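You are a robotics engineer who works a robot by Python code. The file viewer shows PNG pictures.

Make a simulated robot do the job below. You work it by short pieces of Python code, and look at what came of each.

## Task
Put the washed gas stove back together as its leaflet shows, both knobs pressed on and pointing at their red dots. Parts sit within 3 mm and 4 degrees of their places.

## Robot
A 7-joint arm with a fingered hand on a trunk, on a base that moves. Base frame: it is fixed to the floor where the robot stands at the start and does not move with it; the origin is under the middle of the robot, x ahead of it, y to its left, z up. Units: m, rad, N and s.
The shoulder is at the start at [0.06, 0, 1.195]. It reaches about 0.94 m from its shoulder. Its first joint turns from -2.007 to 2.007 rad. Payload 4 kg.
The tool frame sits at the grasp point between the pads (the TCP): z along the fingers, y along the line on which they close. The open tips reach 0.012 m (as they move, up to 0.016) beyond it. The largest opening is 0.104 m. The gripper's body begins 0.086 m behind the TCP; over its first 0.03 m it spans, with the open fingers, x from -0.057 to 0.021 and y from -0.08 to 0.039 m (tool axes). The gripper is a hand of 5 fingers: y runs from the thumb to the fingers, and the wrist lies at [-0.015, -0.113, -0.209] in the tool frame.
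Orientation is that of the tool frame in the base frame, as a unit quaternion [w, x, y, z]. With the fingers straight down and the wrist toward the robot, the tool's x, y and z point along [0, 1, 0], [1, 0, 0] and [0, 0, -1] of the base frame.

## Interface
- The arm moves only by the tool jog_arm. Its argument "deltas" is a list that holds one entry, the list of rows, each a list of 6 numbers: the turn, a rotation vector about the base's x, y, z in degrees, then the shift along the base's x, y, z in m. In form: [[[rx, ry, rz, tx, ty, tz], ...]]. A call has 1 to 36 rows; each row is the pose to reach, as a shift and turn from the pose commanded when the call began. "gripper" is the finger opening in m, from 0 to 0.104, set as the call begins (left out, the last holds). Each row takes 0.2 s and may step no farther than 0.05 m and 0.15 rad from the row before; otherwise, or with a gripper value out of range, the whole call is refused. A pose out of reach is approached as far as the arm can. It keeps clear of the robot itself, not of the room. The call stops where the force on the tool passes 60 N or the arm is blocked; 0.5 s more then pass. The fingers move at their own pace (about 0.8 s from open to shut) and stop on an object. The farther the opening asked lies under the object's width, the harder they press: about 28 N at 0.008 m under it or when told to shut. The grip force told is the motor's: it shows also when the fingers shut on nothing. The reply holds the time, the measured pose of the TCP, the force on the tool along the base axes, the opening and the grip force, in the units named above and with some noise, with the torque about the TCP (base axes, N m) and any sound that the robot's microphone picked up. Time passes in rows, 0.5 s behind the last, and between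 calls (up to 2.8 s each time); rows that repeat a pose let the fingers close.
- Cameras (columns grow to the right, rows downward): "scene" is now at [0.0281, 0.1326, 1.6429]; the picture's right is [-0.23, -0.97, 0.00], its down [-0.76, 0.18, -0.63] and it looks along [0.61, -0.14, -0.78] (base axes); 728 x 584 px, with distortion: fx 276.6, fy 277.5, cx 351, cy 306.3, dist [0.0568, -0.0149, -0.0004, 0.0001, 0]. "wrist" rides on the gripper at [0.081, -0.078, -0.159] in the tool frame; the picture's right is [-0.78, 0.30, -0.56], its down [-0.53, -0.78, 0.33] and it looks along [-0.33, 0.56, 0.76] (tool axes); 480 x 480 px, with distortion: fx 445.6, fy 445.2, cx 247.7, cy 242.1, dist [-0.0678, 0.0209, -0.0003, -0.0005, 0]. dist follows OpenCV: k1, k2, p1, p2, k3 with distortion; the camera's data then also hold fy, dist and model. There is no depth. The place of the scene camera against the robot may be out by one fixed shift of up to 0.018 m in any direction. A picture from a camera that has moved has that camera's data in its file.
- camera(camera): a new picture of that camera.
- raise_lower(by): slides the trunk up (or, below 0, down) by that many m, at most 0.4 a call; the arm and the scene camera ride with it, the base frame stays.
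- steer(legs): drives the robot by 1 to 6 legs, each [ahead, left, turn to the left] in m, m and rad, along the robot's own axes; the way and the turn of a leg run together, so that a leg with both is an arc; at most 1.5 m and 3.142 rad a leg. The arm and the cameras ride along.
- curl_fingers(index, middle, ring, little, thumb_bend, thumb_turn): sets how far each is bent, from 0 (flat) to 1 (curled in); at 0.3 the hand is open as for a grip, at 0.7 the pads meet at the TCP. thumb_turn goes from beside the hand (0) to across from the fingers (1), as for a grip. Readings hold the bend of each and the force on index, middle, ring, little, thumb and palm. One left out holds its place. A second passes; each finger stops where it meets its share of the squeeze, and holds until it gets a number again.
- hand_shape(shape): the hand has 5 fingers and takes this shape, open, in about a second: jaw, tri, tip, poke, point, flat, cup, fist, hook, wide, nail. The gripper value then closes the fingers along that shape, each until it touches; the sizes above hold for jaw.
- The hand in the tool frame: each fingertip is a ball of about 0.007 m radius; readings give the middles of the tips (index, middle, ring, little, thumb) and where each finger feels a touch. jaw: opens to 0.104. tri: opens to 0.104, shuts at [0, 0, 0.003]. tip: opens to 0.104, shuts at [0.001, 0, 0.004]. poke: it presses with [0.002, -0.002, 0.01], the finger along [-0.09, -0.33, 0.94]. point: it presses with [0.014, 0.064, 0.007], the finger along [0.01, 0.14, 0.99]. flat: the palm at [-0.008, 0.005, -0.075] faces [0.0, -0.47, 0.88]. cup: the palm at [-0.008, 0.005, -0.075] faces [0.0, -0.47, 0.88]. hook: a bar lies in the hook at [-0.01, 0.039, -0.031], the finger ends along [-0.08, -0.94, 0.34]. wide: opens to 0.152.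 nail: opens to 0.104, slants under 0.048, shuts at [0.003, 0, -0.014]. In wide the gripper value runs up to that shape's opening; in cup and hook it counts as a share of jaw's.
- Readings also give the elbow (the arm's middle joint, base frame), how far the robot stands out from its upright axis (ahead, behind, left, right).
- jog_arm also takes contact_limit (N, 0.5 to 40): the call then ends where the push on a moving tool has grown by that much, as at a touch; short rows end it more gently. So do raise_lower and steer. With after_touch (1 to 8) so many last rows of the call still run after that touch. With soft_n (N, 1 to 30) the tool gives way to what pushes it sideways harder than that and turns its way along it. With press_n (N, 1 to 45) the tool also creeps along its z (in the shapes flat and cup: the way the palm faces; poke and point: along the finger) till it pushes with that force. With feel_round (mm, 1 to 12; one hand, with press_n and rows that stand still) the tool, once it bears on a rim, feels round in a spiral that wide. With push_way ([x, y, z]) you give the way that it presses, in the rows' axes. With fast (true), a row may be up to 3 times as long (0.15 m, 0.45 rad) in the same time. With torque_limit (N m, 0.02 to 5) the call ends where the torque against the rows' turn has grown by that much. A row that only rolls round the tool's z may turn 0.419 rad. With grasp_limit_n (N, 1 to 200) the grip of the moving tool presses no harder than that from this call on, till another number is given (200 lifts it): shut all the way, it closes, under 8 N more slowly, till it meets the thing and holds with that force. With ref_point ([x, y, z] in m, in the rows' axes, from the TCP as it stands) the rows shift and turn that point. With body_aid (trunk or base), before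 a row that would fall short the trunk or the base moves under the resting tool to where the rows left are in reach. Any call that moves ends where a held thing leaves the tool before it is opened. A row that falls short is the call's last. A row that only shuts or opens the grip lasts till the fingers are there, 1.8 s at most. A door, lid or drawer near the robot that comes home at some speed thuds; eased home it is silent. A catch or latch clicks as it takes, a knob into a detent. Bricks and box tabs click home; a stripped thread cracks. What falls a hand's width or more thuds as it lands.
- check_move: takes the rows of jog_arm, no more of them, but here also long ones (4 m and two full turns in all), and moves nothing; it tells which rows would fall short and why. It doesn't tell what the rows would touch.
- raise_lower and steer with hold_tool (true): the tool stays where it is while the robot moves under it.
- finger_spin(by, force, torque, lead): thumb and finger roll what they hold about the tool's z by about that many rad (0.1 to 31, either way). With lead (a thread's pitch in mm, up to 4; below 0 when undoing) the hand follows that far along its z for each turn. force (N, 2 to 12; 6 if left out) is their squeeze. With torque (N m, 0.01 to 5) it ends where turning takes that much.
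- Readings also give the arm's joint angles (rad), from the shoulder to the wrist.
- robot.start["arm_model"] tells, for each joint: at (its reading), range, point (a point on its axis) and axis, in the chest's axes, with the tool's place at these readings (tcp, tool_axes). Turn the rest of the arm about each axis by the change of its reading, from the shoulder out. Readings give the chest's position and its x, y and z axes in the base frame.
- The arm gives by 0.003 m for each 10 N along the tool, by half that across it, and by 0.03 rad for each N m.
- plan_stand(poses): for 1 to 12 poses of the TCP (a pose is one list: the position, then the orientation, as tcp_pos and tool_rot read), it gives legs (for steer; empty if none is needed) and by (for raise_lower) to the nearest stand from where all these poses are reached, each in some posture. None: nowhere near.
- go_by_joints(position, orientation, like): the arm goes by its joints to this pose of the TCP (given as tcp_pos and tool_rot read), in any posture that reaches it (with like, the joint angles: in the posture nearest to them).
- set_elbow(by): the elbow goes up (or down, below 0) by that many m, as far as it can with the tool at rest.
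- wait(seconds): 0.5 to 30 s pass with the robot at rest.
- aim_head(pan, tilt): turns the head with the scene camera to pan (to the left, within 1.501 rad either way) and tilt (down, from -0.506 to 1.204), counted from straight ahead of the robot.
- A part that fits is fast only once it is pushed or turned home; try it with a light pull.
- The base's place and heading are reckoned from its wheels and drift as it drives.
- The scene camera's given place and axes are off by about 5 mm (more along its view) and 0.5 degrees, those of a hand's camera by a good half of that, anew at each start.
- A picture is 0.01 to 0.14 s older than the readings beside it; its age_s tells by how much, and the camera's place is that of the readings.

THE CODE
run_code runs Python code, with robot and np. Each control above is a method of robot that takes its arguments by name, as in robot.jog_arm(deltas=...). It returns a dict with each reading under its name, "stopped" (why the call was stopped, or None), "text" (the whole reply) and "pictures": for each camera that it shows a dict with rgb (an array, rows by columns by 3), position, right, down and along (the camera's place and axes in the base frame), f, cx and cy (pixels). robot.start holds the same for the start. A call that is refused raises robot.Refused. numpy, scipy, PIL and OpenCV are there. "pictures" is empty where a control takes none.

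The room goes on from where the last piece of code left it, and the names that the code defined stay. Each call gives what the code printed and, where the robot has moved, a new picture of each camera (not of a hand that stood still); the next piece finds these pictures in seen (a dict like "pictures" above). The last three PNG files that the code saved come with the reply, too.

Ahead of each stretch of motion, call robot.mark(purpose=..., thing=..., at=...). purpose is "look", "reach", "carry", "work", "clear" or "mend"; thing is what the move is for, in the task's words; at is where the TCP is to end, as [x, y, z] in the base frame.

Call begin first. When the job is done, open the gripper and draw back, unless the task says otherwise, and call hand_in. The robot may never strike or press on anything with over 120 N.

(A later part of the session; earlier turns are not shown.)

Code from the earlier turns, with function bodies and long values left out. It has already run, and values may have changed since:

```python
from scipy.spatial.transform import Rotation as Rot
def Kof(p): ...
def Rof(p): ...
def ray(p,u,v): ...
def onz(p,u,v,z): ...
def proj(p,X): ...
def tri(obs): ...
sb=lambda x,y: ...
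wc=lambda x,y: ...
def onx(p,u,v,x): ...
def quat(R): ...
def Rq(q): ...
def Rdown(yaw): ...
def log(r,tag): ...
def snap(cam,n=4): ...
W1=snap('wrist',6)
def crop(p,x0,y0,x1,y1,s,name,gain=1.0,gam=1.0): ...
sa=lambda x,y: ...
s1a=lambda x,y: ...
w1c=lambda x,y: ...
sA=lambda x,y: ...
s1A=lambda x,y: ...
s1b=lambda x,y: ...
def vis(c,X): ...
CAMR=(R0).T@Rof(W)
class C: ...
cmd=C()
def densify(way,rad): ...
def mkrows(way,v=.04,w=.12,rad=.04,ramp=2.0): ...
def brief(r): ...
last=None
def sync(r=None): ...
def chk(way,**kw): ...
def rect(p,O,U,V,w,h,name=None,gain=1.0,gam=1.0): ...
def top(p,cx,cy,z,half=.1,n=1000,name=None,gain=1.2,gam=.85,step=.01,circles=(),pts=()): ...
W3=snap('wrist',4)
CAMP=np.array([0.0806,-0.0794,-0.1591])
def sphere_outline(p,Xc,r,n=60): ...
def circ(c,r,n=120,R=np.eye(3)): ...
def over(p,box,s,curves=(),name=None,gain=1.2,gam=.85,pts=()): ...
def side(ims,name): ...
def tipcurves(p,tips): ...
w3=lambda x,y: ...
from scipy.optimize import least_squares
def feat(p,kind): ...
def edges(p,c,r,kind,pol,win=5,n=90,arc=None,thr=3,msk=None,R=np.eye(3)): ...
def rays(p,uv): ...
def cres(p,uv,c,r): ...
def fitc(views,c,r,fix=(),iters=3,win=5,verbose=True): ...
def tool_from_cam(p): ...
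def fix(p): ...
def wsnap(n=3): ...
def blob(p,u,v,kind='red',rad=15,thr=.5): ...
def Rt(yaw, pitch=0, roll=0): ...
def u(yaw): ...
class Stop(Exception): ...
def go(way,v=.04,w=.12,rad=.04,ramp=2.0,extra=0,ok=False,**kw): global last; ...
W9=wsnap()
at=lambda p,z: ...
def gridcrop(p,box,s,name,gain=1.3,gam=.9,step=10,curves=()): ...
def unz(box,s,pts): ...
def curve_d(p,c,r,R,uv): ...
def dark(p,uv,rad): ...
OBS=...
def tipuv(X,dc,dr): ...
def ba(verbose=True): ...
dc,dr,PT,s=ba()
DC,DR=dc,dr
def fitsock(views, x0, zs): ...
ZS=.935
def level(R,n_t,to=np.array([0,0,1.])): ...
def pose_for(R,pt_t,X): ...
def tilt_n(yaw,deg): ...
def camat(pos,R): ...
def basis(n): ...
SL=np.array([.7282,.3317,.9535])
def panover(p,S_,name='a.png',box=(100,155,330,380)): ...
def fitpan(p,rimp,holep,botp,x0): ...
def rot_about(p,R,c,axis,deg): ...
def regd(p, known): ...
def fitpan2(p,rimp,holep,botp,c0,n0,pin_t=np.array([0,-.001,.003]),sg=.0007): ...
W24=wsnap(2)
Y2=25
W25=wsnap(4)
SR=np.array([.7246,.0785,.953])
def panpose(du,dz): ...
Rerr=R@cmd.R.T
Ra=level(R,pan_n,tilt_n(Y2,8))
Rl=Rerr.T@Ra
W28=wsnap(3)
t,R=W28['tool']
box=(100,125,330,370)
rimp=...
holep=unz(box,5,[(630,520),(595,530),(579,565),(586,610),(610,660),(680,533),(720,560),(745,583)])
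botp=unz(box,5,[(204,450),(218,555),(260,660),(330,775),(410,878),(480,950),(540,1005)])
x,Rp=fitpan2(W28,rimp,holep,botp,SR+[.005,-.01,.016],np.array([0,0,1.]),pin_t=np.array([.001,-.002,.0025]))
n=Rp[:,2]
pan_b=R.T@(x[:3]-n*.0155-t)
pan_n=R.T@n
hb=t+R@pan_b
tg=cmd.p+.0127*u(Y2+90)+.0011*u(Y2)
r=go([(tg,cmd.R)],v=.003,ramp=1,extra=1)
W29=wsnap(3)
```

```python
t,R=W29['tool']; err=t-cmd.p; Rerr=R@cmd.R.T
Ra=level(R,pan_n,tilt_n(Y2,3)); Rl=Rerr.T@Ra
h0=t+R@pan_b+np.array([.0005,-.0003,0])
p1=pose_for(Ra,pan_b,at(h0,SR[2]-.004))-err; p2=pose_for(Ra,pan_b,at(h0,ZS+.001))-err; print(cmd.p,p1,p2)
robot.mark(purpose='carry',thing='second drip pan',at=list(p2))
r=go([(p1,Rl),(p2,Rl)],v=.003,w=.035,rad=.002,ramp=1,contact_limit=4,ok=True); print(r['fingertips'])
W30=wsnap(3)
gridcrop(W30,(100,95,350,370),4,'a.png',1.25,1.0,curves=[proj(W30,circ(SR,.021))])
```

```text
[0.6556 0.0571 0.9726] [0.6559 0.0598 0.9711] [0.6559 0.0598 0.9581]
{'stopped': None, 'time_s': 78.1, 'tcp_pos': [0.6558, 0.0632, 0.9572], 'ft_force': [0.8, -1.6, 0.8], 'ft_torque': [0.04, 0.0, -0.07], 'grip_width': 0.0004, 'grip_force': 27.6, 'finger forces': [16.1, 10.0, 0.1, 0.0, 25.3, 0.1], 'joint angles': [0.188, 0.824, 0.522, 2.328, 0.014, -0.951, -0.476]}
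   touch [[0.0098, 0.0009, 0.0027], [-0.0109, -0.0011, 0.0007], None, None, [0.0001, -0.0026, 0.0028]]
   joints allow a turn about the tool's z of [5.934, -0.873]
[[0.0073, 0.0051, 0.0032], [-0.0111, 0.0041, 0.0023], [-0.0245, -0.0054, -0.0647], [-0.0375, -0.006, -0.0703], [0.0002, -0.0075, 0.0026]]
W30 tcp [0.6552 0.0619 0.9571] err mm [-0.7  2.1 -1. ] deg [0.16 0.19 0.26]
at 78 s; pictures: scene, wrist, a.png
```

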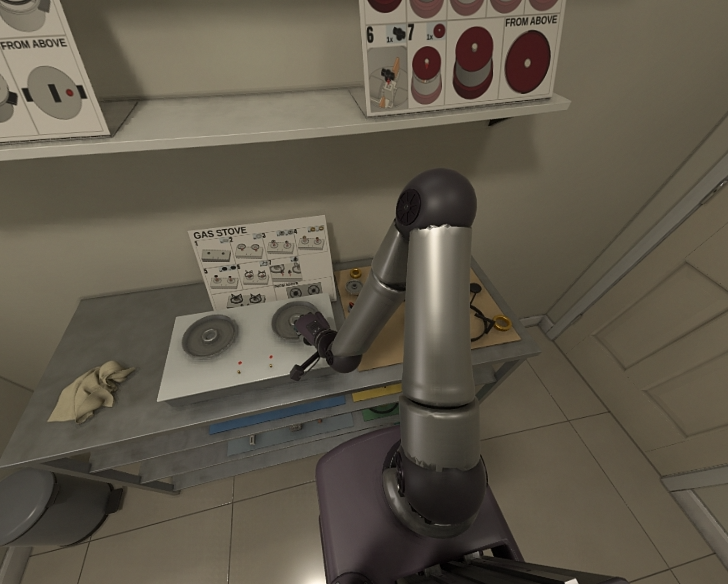

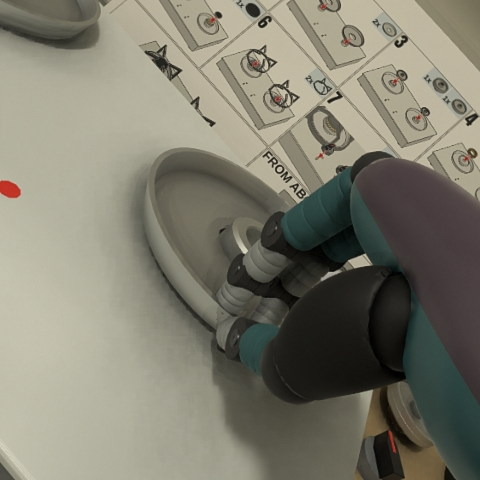

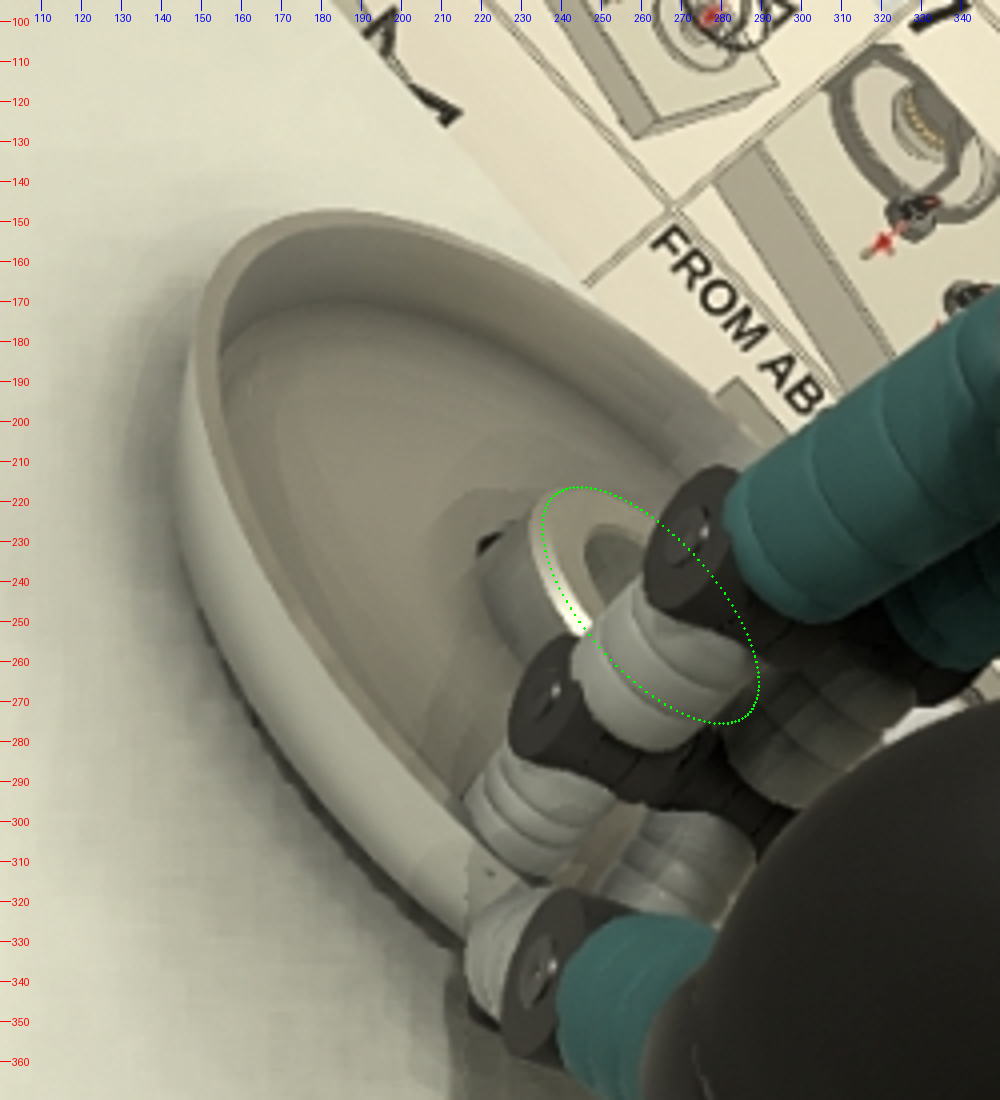

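```python
robot.mark(purpose='clear',thing='second drip pan',at=list(cmd.p+[0,0,-.001]))
r=robot.jog_arm(deltas=[[[0,0,0,0,0,-.0015],[0,0,0,0,0,-.001]]],gripper=0.015); brief(r); cmd.p=cmd.p+[0,0,-.001]
W31=wsnap(2)
side([gridcrop(W3,(205,30,335,145),5,None),gridcrop(W1,(0,50,110,135),5,None)],'a.png')
side([gridcrop(W25,(320,400,410,480),6,None),gridcrop(W9,(360,95,475,195),6,None)],'b.png')
side([gridcrop(W24,(285,395,410,480),5,None,gain=1.7),gridcrop(W1,(190,260,300,355),6,None)],'c.png')
```

```text
{'stopped': None, 'time_s': 79.2, 'tcp_pos': [0.6562, 0.0623, 0.9553], 'ft_force': [0.2, 0.6, 0.3], 'ft_torque': [0.04, 0.01, -0.01], 'grip_width': 0.0133, 'grip_force': 0.1, 'finger forces': [0.1, 0.1, 0.1, 0.0, 0.1, 0.0], 'joint angles': [0.19, 0.826, 0.52, 2.328, 0.01, -0.951, -0.478]}
   joints allow a turn about the tool's z of [5.934, -0.873]
W31 tcp [0.6557 0.0619 0.9574] err mm [-0.2  2.1  0.3] deg [0.04 0.2  0.27]
at 79 s; pictures: scene, wrist, a.png, b.png, c.png
```

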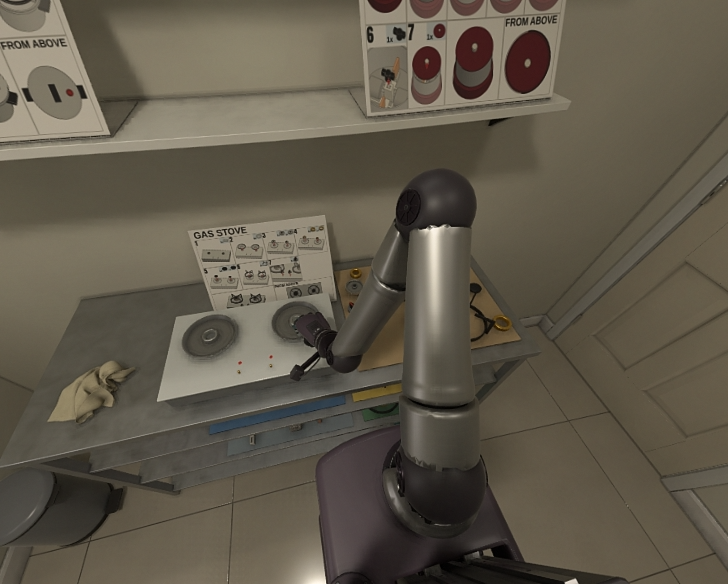

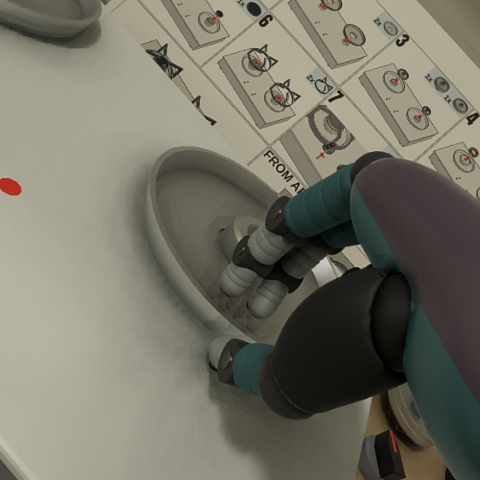

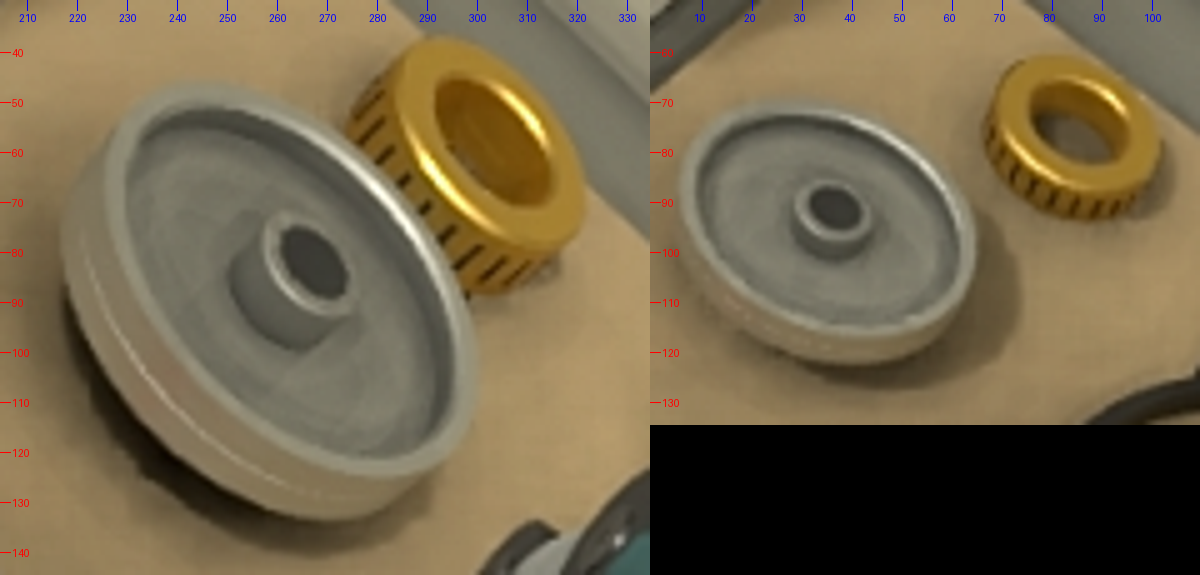

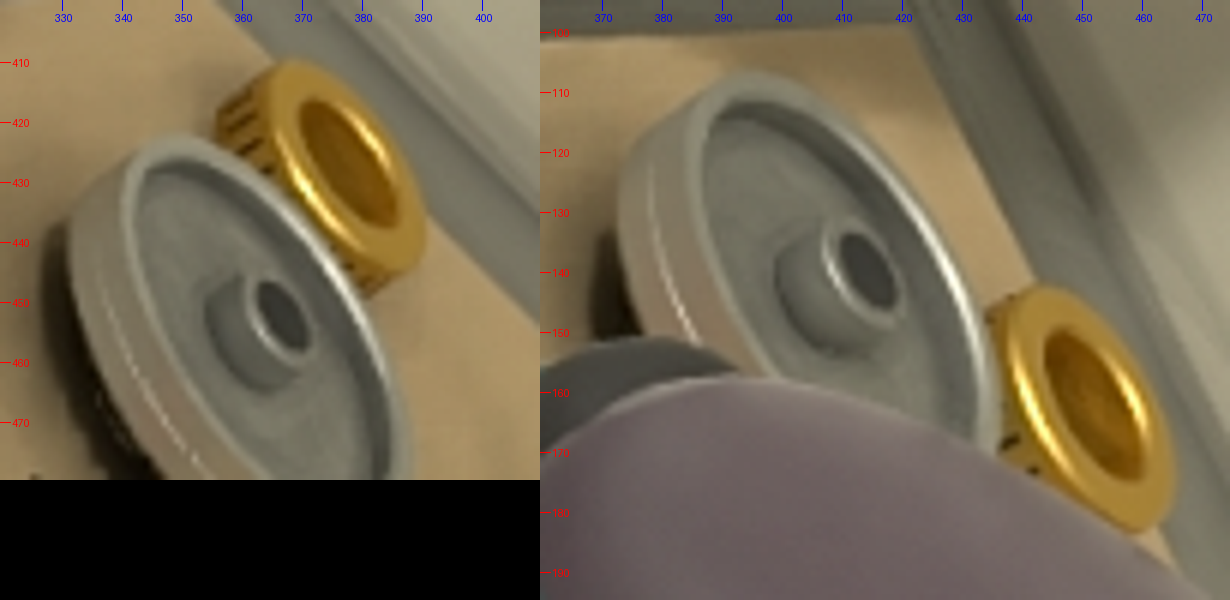

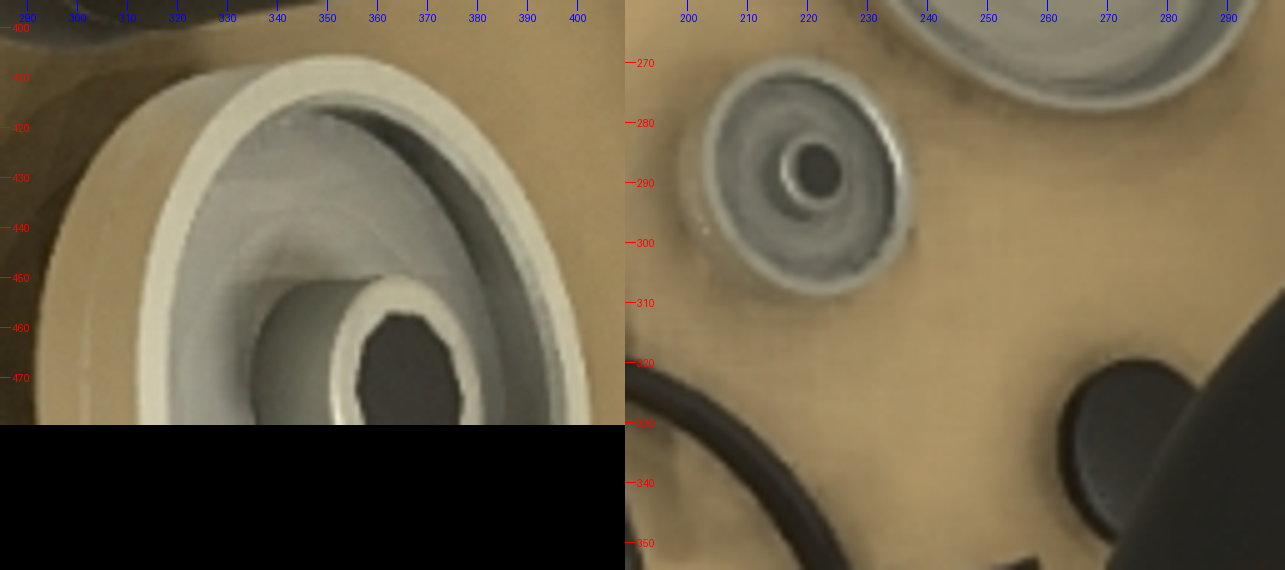

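```python
def fitrev(obs,x0,names,fixed={}):
    # obs: (picture, radius name, z name, pixel pts); x0: dict with x,y and radii/z
    keys=[k for k in x0 if k not in fixed]
    def f(v):
        d=dict(zip(keys,v)); d.update(fixed)
        return np.concatenate([curve_d(p,[d['x'],d['y'],d[zn]],d[rn],np.eye(3),np.array(pts,float)) for p,rn,zn,pts in obs])
    s=least_squares(f,[x0[k] for k in keys],x_scale=1e-3,loss='soft_l1'); d=dict(zip(keys,s.x)); d.update(fixed)
    print({k:round(float(v),4) for k,v in d.items()},'rms',s.fun.std().round(2)); return d
A=lambda pts:unz((205,30),5,pts); B=lambda pts:unz((0,50),5,np.array(pts)-[650,0]); Cc=lambda pts:unz((320,400),6,pts); D=lambda pts:unz((360,95),6,np.array(pts)-[540,0])
obs=[(W3,'R','zt',A([(200,83),(140,103),(107,170),(112,250),(165,350),(260,435),(370,475),(450,450),(478,370),(455,275),(390,185),(300,113)])),
(W3,'Ri','zt',A([(200,106),(150,122),(126,180),(135,255),(190,345),(270,422),(370,460),(430,440),(452,370),(430,280)])),
(W3,'R','zb',A([(61,240),(80,320),(140,415),(220,485),(320,521),(390,505)])),
(W3,'rt','ztube',A([(298,225),(280,245),(295,285),(330,302),(348,280),(335,243)])),
(W1,'R','zt',B([(790,98),(715,120),(681,180),(700,250),(770,315),(870,338),(950,310),(976,240),(945,165),(870,112)])),
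(W1,'R','zb',B([(720,310),(790,355),(870,366),(930,348)])),
(W1,'rt','ztube',B([(835,187),(810,205),(825,226),(850,228),(863,210)])),
(W9,'R','zt',D([(745,70),(700,100),(686,170),(705,270),(750,360),(820,95),(900,175),(965,280),(995,400)])),
(W9,'R','zb',D([(617,200),(625,280),(643,335)])),
(W9,'rt','ztube',D([(855,233),(838,255),(850,295),(883,313),(895,290),(880,248)]))]
BB=fitrev(obs,dict(x=.878,y=-.1396,R=.036,Ri=.032,zt=.885,zb=.872,rt=.006,ztube=.890),None)
obs=[(W3,'R','zt',A([(440,36),(403,60),(397,110),(430,190),(480,240),(545,250),(582,210),(578,150),(545,90),(490,50)])),
(W3,'Ri','zt',A([(455,76),(435,100),(450,155),(490,195),(535,207),(555,180),(540,125),(500,88)])),
(W3,'R','zb',A([(343,125),(490,295),(525,283)])),
(W1,'R','zt',B([(1060,53),(1012,70),(998,110),(1025,165),(1090,195),(1145,180),(1160,140),(1125,78)])),
(W1,'Ri','zt',B([(1065,82),(1035,100),(1040,140),(1085,163),(1125,150),(1125,115)])),
(W1,'R','zb',B([(984,135),(1010,190),(1075,220),(1130,208)])),
(W9,'R','zt',D([(1040,285),(1010,320),(1030,420),(1135,535),(1172,500),(1165,420),(1110,330)])),
(W9,'Ri','zt',D([(1062,327),(1046,350),(1065,415),(1110,470),(1135,480),(1146,445),(1115,365)]))]
RS=fitrev(obs,dict(x=.96,y=-.162,R=.023,Ri=.014,zt=.876,zb=.859),None)
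E1=lambda pts:unz((285,395),5,pts); E2=lambda pts:unz((190,260),6,np.array(pts)-[625,0])
obs=[(W24,'R','zt',E1([(340,54),(260,78),(190,160),(148,270),(137,390),(420,78),(500,160),(560,280),(590,400)])),
(W24,'Ri','zt',E1([(340,91),(270,118),(205,200),(172,310),(168,400),(410,112),(480,180),(535,280),(565,400)])),
(W24,'R','zb',E1([(200,70),(130,120),(70,210),(40,310),(36,400)])),
(W24,'rt','ztube',E1([(395,312),(365,335),(356,390),(445,340),(462,400)])),
(W1,'R','zt',E2([(790,57),(735,80),(703,150),(715,230),(760,280),(825,296),(885,265),(912,190),(895,115),(850,70)])),
(W1,'rt','ztube',E2([(815,144),(796,170),(805,194),(825,198),(841,175),(833,150)]))]
BS=fitrev(obs,dict(x=.803,y=-.472,R=.026,Ri=.022,zt=.885,zb=.872,rt=.006,ztube=.890),None)
```

```text
{'x': 0.8809, 'y': -0.1392, 'R': 0.0344, 'Ri': 0.0306, 'zt': 0.8842, 'zb': 0.8721, 'rt': 0.0066, 'ztube': 0.8878} rms 0.55
{'x': 0.964, 'y': -0.1641, 'R': 0.0227, 'Ri': 0.0139, 'zt': 0.8725, 'zb': 0.8586} rms 0.79
{'x': 0.7872, 'y': -0.461, 'R': 0.0269, 'Ri': 0.0237, 'zt': 0.8893, 'zb': 0.8776, 'rt': 0.0064, 'ztube': 0.8924} rms 0.43
at 79 s; pictures: none, as the robot has not moved
```

```python
pre=np.array([.879,-.139,.945])
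way=[(cmd.p+[-.008,-.004,.04],cmd.R),([.76,-.11,1.02],Rt(8,-5)),(pre,Rt(0,0))]
robot.mark(purpose='reach',thing='large burner base',at=list(pre))
r=go(way,v=.04,rad=[.02,.07],gripper=.015)
W32=wsnap(3)
def revcurves(p,c,specs): return [proj(p,circ([c[0],c[1],z],r_)) for r_,z in specs]
over(W32,(0,0,480,480),2,revcurves(W32,[.880,-.139],[(.0344,.886),(.0344,.874),(.0066,.890)]),'a.png')
```

```text
{'stopped': None, 'time_s': 82.1, 'tcp_pos': [0.8775, -0.1347, 0.9451], 'ft_force': [-0.4, 0.6, -0.1], 'ft_torque': [-0.03, -0.03, -0.01], 'grip_width': 0.0133, 'grip_force': 0.1, 'finger forces': [0.0, 0.0, 0.0, 0.1, 0.0, 0.1], 'joint angles': [0.127, 0.922, 0.052, 1.438, 0.185, 0.143, -0.279]}
   joints allow a turn about the tool's z of [2.094, -1.745]
W32 tcp [ 0.8772 -0.1366  0.9451] err mm [-1.8  2.4  0.1] deg [0.25 0.23 0.22]
at 82 s; pictures: scene, wrist, a.png
```

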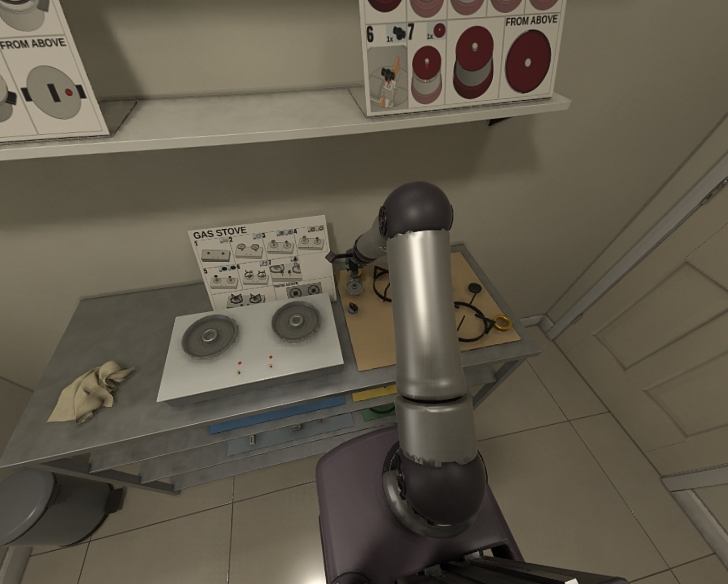

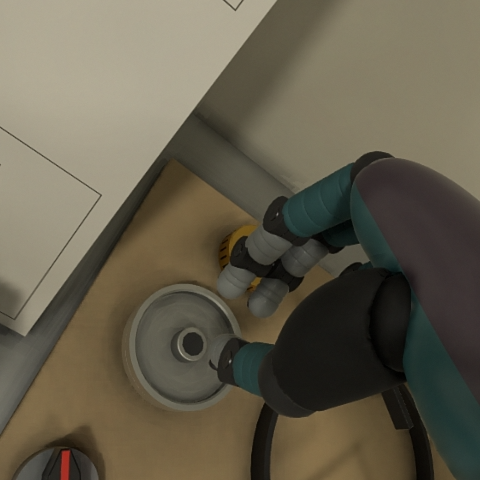

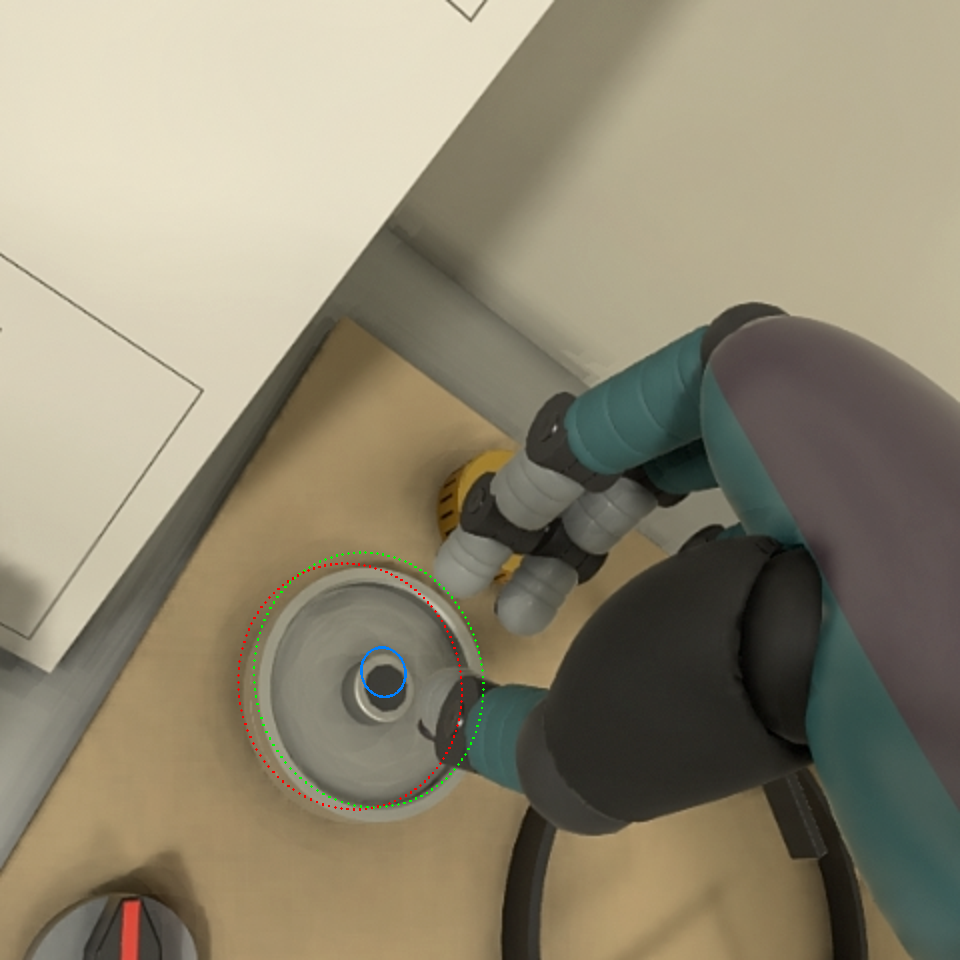

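```python
q=dark(W32,dark(W32,(193,343),15),15); print(q,[onz(W32,*q,z) for z in (.888,.890,.892)])
OBS+=[(W32,'tube',q),(W32,'lc',np.array([25.2,335.3]))]
print(tri([(o[0],*o[2]) for o in OBS if o[1]=='tube']))
print('lc',onz(W32,25.2,335.3,PT['lc'][2]),PT['lc'])
xr,E=fitc([(W32,'sat',1,dict(arc=[(-20,60),(200,250)]))],[.877,-.142,.886],.0344,fix='z',win=6)
xi,E=fitc([(W32,'g',1,dict(arc=[(-30,230)]))],[.877,-.142,.886],.0306,fix='z',win=3)
print(last['robot x, y, heading'],last['chest position'],last['chest axes'])
```

```text
[192.5217 343.5028] [array([ 0.8772, -0.142 ,  0.888 ]), array([ 0.8765, -0.1412,  0.89  ]), array([ 0.8757, -0.1404,  0.892 ])]
(array([ 0.8768, -0.1395,  0.8912]), [0.0014, 0.0013, 0.0006, 0.0004, 0.001, 0.0012, 0.0006, 0.0005, 0.0015])
lc [ 0.849  -0.068   0.8552] [ 0.8506 -0.0661  0.8552]
fit [ 0.8769 -0.1415  0.886   0.0342] n [34] med 0.06
fit [ 0.8762 -0.1408  0.886   0.0302] n [65] med 0.25
[0.1786, -0.1069, 0.003] [0.1811, -0.106, 1.1932] [[1.0, 0.006, -0.0021], [-0.006, 1.0, -0.0004], [0.0021, 0.0004, 1.0]]
at 82 s; pictures: none, as the robot has not moved
```

```python
def corr(p): return p['tool'][0]-cmd.p
err=corr(W32); tg=np.array([.8765,-.141,.8845])-err
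robot.mark(purpose='reach',thing='large burner base',at=list(tg))
r=go([(at(tg,.915),Rt(0,0)),(tg,Rt(0,0))],v=.012,rad=.01,gripper=.086); print(r['fingertips'])
W33=wsnap(2)
q=dark(W33,dark(W33,proj(W33,[.8765,-.141,.890])[0],18),18); X=onz(W33,*q,.8905); print(X, W33['tool'][1].T@(X-W33['tool'][0]))
```

```text
{'stopped': None, 'time_s': 84.2, 'tcp_pos': [0.8792, -0.1402, 0.8834], 'ft_force': [-0.4, 0.1, -0.1], 'ft_torque': [0.01, 0.04, -0.01], 'grip_width': 0.087, 'grip_force': 0.1, 'finger forces': [0.0, 0.0, 0.1, 0.0, 0.0, 0.0], 'joint angles': [0.162, 1.061, 0.093, 1.395, 0.168, 0.047, -0.305]}
   joints allow a turn about the tool's z of [2.094, -1.745]
[[0.0087, 0.0502, 0.0035], [-0.0091, 0.049, 0.0037], [-0.0253, -0.007, -0.0556], [-0.0375, -0.0079, -0.0619], [0.0006, -0.0511, 0.0026]]
W33 tcp [ 0.8777 -0.1404  0.8842] err mm [-0.6  3.  -0.2] deg [0.15 0.14 0.23]
[ 0.8756 -0.14    0.8905] [ 0.0004 -0.0022 -0.0063]
at 84 s; pictures: scene, wrist
```

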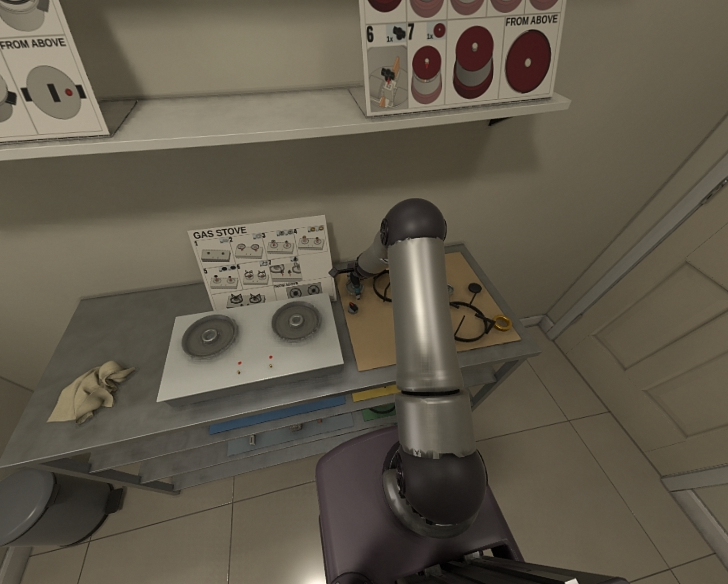

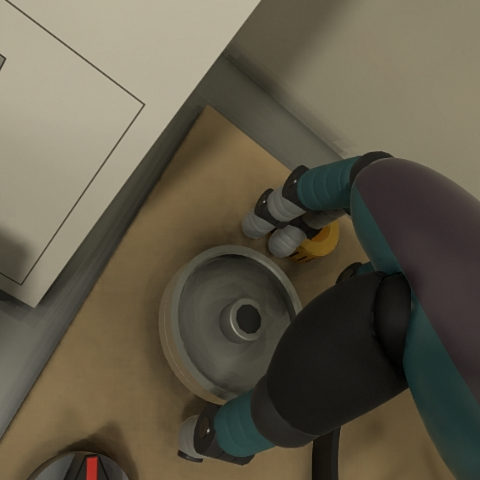

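```python
r=robot.jog_arm(deltas=[[[0,0,0,-.0015,0,0]]],gripper=0.05,grasp_limit_n=15); brief(r); cmd.p=cmd.p+[-.0015,0,0]; print(r['fingertips'])
W34=wsnap(2)
```

```text
{'stopped': None, 'time_s': 85.1, 'tcp_pos': [0.8767, -0.1406, 0.8829], 'ft_force': [0.9, -0.4, 0.0], 'ft_torque': [-0.01, -0.01, 0.0], 'grip_width': 0.0649, 'grip_force': 14.9, 'finger forces': [2.3, 1.9, 0.1, 0.0, 4.1, 0.0], 'joint angles': [0.164, 1.058, 0.094, 1.405, 0.168, 0.04, -0.305]}
   touch [[0.0073, 0.0315, 0.0041], [-0.008, 0.0315, 0.0044], None, None, [0.0004, -0.0351, 0.0029]]
   joints allow a turn about the tool's z of [2.094, -1.745]
[[0.0091, 0.0369, 0.0041], [-0.0099, 0.0371, 0.0037], [-0.0253, -0.007, -0.0556], [-0.0361, -0.0071, -0.0633], [-0.0003, -0.0407, 0.003]]
W34 tcp [ 0.8769 -0.1408  0.883 ] err mm [ 0.1  2.6 -1.4] deg [0.21 0.1  0.2 ]
at 85 s; pictures: scene, wrist
```

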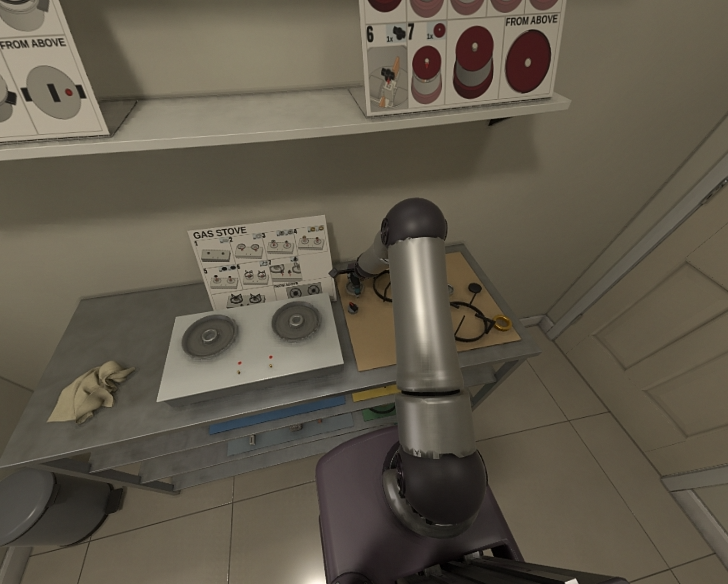

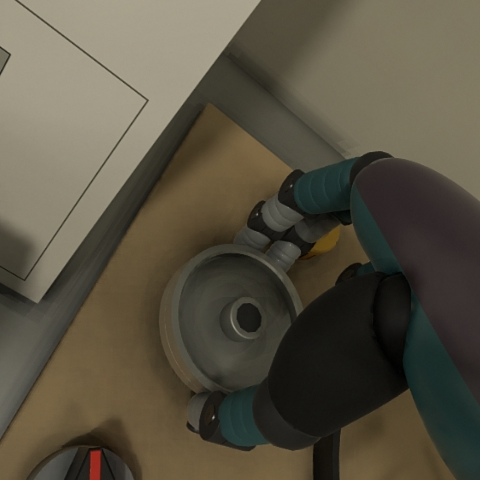

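```python
YL=25; Rh=Rt(YL,0)
hov=SL-.035*u(YL+90)+[0,0,.0245+.025]
way=[(at(cmd.p,.95),Rt(0,0)),([.77,-.1,1.04],Rt(5,0)),([.735,.15,1.04],Rh),(hov,Rh)]
robot.mark(purpose='carry',thing='large burner base',at=list(hov))
r=go(way,v=.042,rad=[.04,.08,.06],ramp=2.5,extra=1)
W35=wsnap(4)
gridcrop(W35,(60,200,330,440),4.5,'a.png',curves=revcurves(W35,SL,[(.021,SL[2]),(.0164,SL[2])]))
```

```text
{'stopped': None, 'time_s': 89.1, 'tcp_pos': [0.7422, 0.3034, 1.002], 'ft_force': [0.5, -0.1, -0.9], 'ft_torque': [-0.02, -0.05, -0.01], 'grip_width': 0.0598, 'grip_force': 14.3, 'finger forces': [7.5, 6.6, 0.0, 0.0, 13.6, 0.1], 'joint angles': [-0.913, 0.859, -0.339, 1.403, 0.211, 0.293, 0.155]}
   touch [[0.0079, 0.0317, 0.004], [-0.0074, 0.032, 0.0043], None, None, [-0.0007, -0.0362, 0.0038]]
   joints allow a turn about the tool's z of [1.745, -1.92]
W35 tcp [0.7443 0.303  1.0027] err mm [ 1.3  3.  -0.3] deg [ 0.05  0.43 -0.03]
at 89 s; pictures: scene, wrist, a.png
```

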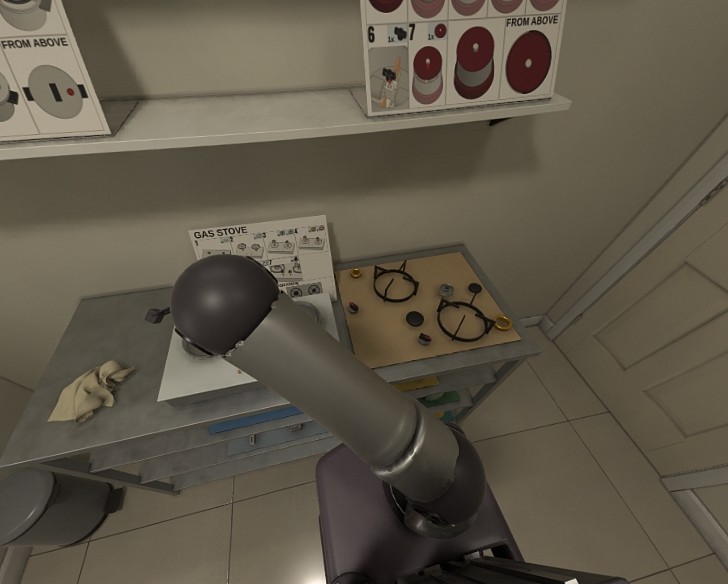

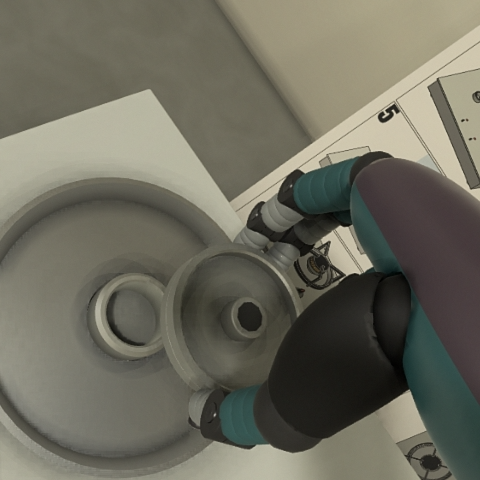

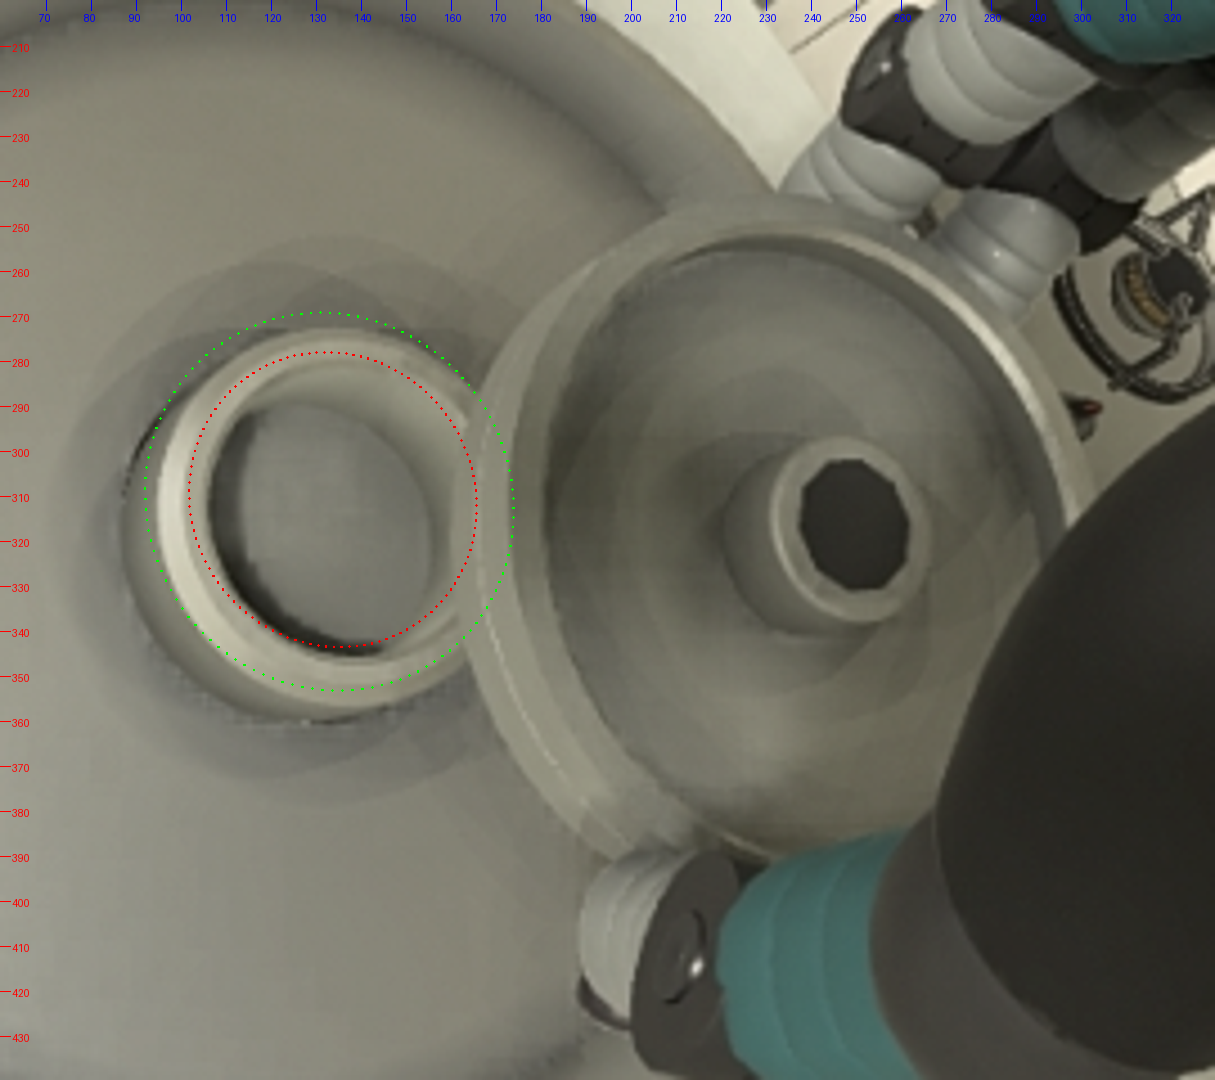

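```python
box=(60,200)
sk=fitrev([(W35,'R','z',unz(box,4.5,[(340,327),(270,338),(200,385),(160,470),(160,560),(200,645),(280,700),(350,712),(420,692),(430,350)])),(W35,'Ri','z',unz(box,4.5,[(340,362),(270,380),(222,435),(207,510),(230,590),(290,643),(360,657),(420,632),(420,378)]))],dict(x=.727,y=.33,R=.021,Ri=.0164),None,fixed=dict(z=.953))
def toolpic(p):
    q=dict(p); q['position']=CAMP+DC; q['right'],q['down'],q['along']=(CAMR@DR).T; return q
def fitheld(p,obs,x0,free='xyzab',prior={}):
    # circles about a common axis, in the tool frame: obs (r, h above ref plane, pts)
    T=toolpic(p); x0=np.array(list(x0)+[0,0],float)[:5]; fi=['xyzab'.index(c) for c in free]
    def f(v):
        x=x0.copy(); x[fi]=v; Rp=Rot.from_rotvec([x[3],x[4],0]).as_matrix(); n=-Rp[:,2]
        o=[curve_d(T,x[:3]+n*h,r_,Rp,np.array(pts,float)) for r_,h,pts in obs]
        o+=[[(x['xyzab'.index(k)]-m)/s_] for k,(m,s_) in prior.items()]
        return np.concatenate(o)
    s=least_squares(f,x0[fi],x_scale=np.array([1e-3]*3+[.01]*2)[fi],loss='soft_l1'); x=x0.copy(); x[fi]=s.x
    n=-Rot.from_rotvec([x[3],x[4],0]).as_matrix()[:,2]; print('held',x[:3],'tilt deg',np.degrees(x[3:]),'rms',s.fun.std().round(2)); return x[:3],n
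ob=[(.0344,0,unz(box,4.5,[(770,193),(680,208),(590,275),(530,390),(513,520),(540,660),(610,790),(880,220),(980,295),(1050,400),(1088,490)])),
    (.0304,0,unz(box,4.5,[(770,233),(690,248),(610,305),(560,400),(545,520),(570,650),(640,765),(720,835),(870,255),(960,322),(1030,420),(1065,520)])),
    (.0344,-.012,unz(box,4.5,[(468,420),(452,520),(465,650),(520,770),(600,855)]))[0:0] or (.0066,.0045,unz(box,4.5,[(845,458),(812,475),(799,515),(815,565),(855,592),(893,578),(910,530),(888,478)]))]
c,n=fitheld(W35,ob,[0,-.002,-.003]); c,n=fitheld(W35,ob,[0,-.002,-.003],free='xyz')
```

```text
{'x': 0.7287, 'y': 0.3297, 'R': 0.0215, 'Ri': 0.0163, 'z': 0.953} rms 1.01
held [-0.0002 -0.0004 -0.0011] tilt deg [-0.0554  1.8539] rms 0.72
held [-0.0007  0.0002 -0.    ] tilt deg [0. 0.] rms 0.89
at 89 s; pictures: none, as the robot has not moved
```

```python
t,R=W35['tool']; err=corr(W35); ct=np.array([.0002,-.0015,.0245])
S_=np.array([.7285,.330,.953]); base=lambda dz:pose_for(R,ct,S_+[0,0,dz])-err
robot.mark(purpose='carry',thing='large burner base',at=list(base(-.0155)))
r=go([(base(.015),Rh),(base(.005),Rh)],v=.012,rad=.01)
W36=wsnap(2); t,R=W36['tool']; print('stem',t+R@ct-S_)
r=go([(base(-.020),Rh)],v=.004,ramp=1,contact_limit=4,ok=True)
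W37=wsnap(2); t,R=W37['tool']; print('stem',t+R@ct-S_)
```

```text
{'stopped': None, 'time_s': 90.6, 'tcp_pos': [0.7271, 0.3307, 0.9827], 'ft_force': [0.4, -1.0, -0.3], 'ft_torque': [-0.01, 0.0, -0.02], 'grip_width': 0.0598, 'grip_force': 15.4, 'finger forces': [7.3, 6.6, 0.0, 0.0, 13.5, 0.1], 'joint angles': [-0.99, 0.918, -0.379, 1.375, 0.216, 0.283, 0.227]}
   touch [[0.0079, 0.0317, 0.0035], [-0.0078, 0.0326, 0.0042], None, None, [0.001, -0.0347, 0.0034]]
   joints allow a turn about the tool's z of [1.571, -1.92]
W36 tcp [0.7291 0.3297 0.983 ] err mm [0.3 2.3 0.2] deg [0.12 0.33 0.14]
stem [-0.001  -0.0007  0.0055]
{'stopped': "stopped in row 8: the force on the tool changed by as much as was asked; the commanded pose now lies on the row's line, as far along as the tool got", 'time_s': 92.8, 'tcp_pos': [0.7288, 0.3313, 0.9642], 'ft_force': [1.3, 0.1, 0.4], 'ft_torque': [-0.01, -0.06, -0.01], 'grip_width': 0.0598, 'grip_force': 15.4, 'finger forces': [7.5, 7.5, 0.1, 0.0, 14.1, 0.0], 'joint angles': [-0.983, 0.951, -0.368, 1.372, 0.218, 0.25, 0.229]}
   touch [[0.0086, 0.0327, 0.0045], [-0.008, 0.0317, 0.0041], None, None, [0.0019, -0.0355, 0.0032]]
   joints allow a turn about the tool's z of [1.571, -1.92]
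   stopped in row 8 the force on the tool changed by as much as was asked; the commanded pose now lies on the row's line, as far along as the tool got
W37 tcp [0.7281 0.3314 0.9649] err mm [0. 0. 0.] deg [0. 0. 0.]
stem [-0.0019  0.001  -0.0126]
at 93 s; pictures: scene, wrist
```

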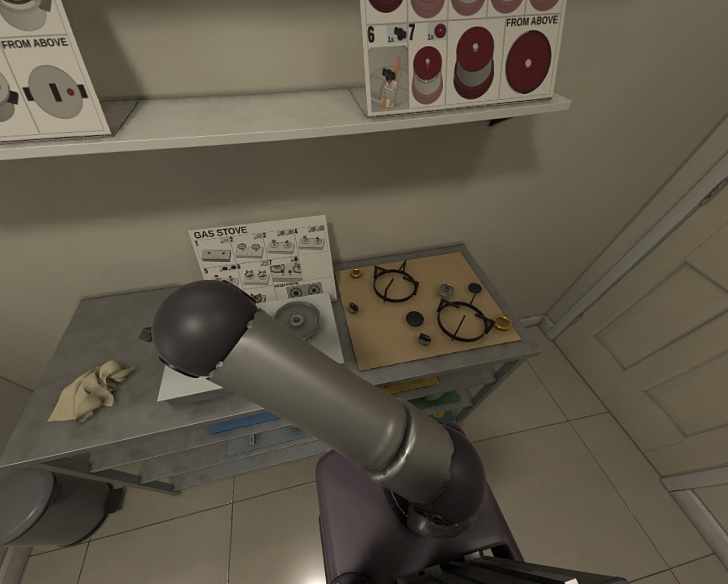

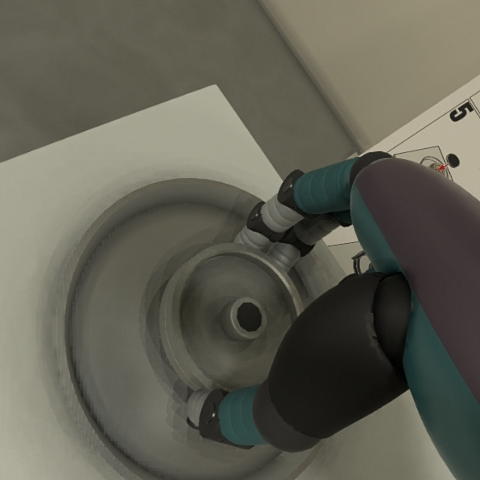

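```python
robot.mark(purpose='work',thing='large burner base',at=list(cmd.p+[0,0,-.003]))
r=go([(cmd.p+[0,0,-.006],cmd.R)],v=.0015,ramp=1,contact_limit=9,ok=True)
W38=wsnap(2); t,R=W38['tool']; print('stem',t+R@ct-S_)
q=dark(W38,dark(W38,(250,316),18),18); print(q,dark(W35,dark(W35,(250,316),18),18))
```

```text
{'stopped': "stopped in row 6: the force on the tool changed by as much as was asked; the commanded pose now lies on the row's line, as far along as the tool got", 'time_s': 94.8, 'tcp_pos': [0.7289, 0.3313, 0.9639], 'ft_force': [-0.3, -1.7, 2.9], 'ft_torque': [0.0, -0.02, -0.03], 'grip_width': 0.0597, 'grip_force': 14.8, 'finger forces': [7.2, 7.1, 0.0, 0.1, 14.8, 0.1], 'joint angles': [-0.981, 0.953, -0.367, 1.372, 0.218, 0.246, 0.23]}
   touch [[0.008, 0.0324, 0.0036], [-0.0084, 0.0307, 0.0046], None, None, [0.0012, -0.0351, 0.0039]]
   joints allow a turn about the tool's z of [1.571, -1.92]
   stopped in row 6 the force on the tool changed by as much as was asked; the commanded pose now lies on the row's line, as far along as the tool got
W38 tcp [0.7282 0.3313 0.9646] err mm [0. 0. 0.] deg [0. 0. 0.]
stem [-0.0018  0.001  -0.0129]
[249.193 317.132] [249.4441 316.3771]
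at 95 s; pictures: scene, wrist
```

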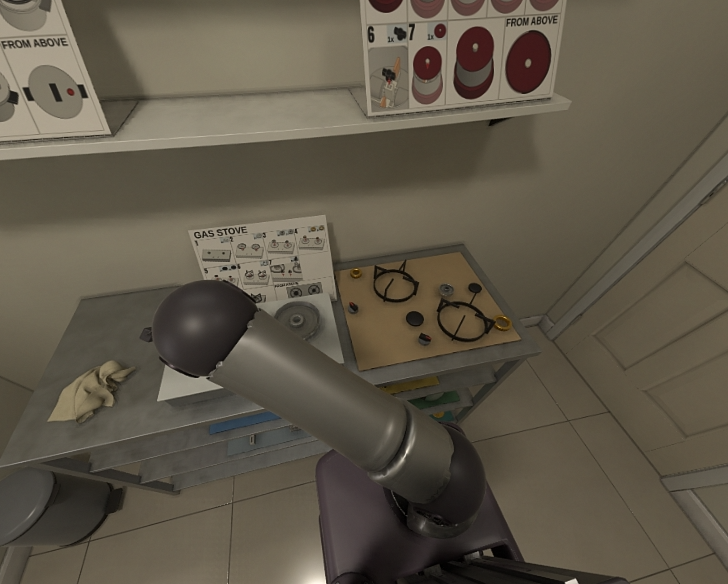

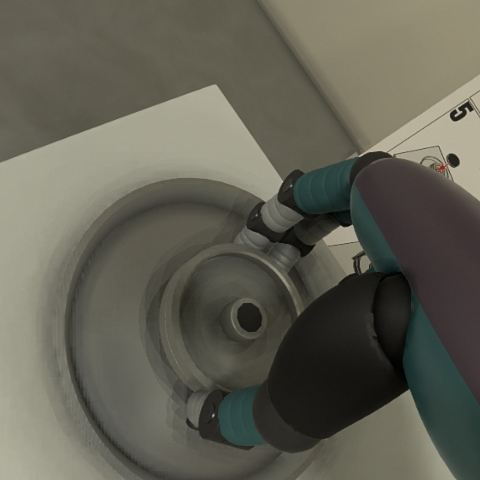

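```python
robot.mark(purpose='clear',thing='large burner base',at=list(cmd.p))
r=robot.jog_arm(deltas=[[[0,0,0,0,0,0.0005]]],gripper=0.078); brief(r)
W39=wsnap(2)
top(W1,.77,-.38,.927,.22,1100,'a.png',step=.02)
top(W1,.77,-.38,.865,.24,1200,'b.png',step=.02)
```

```text
{'stopped': None, 'time_s': 97.2, 'tcp_pos': [0.7286, 0.3316, 0.9638], 'ft_force': [-0.1, -0.7, -0.5], 'ft_torque': [-0.01, -0.01, -0.02], 'grip_width': 0.0795, 'grip_force': 0.0, 'finger forces': [0.0, 0.0, 0.1, 0.1, 0.0, 0.1], 'joint angles': [-0.983, 0.951, -0.367, 1.374, 0.218, 0.244, 0.23]}
   joints allow a turn about the tool's z of [1.571, -1.92]
W39 tcp [0.7279 0.3317 0.9645] err mm [-0.3  0.3 -0. ] deg [0.01 0.   0.01]
at 97 s; pictures: scene, wrist, a.png, b.png
```

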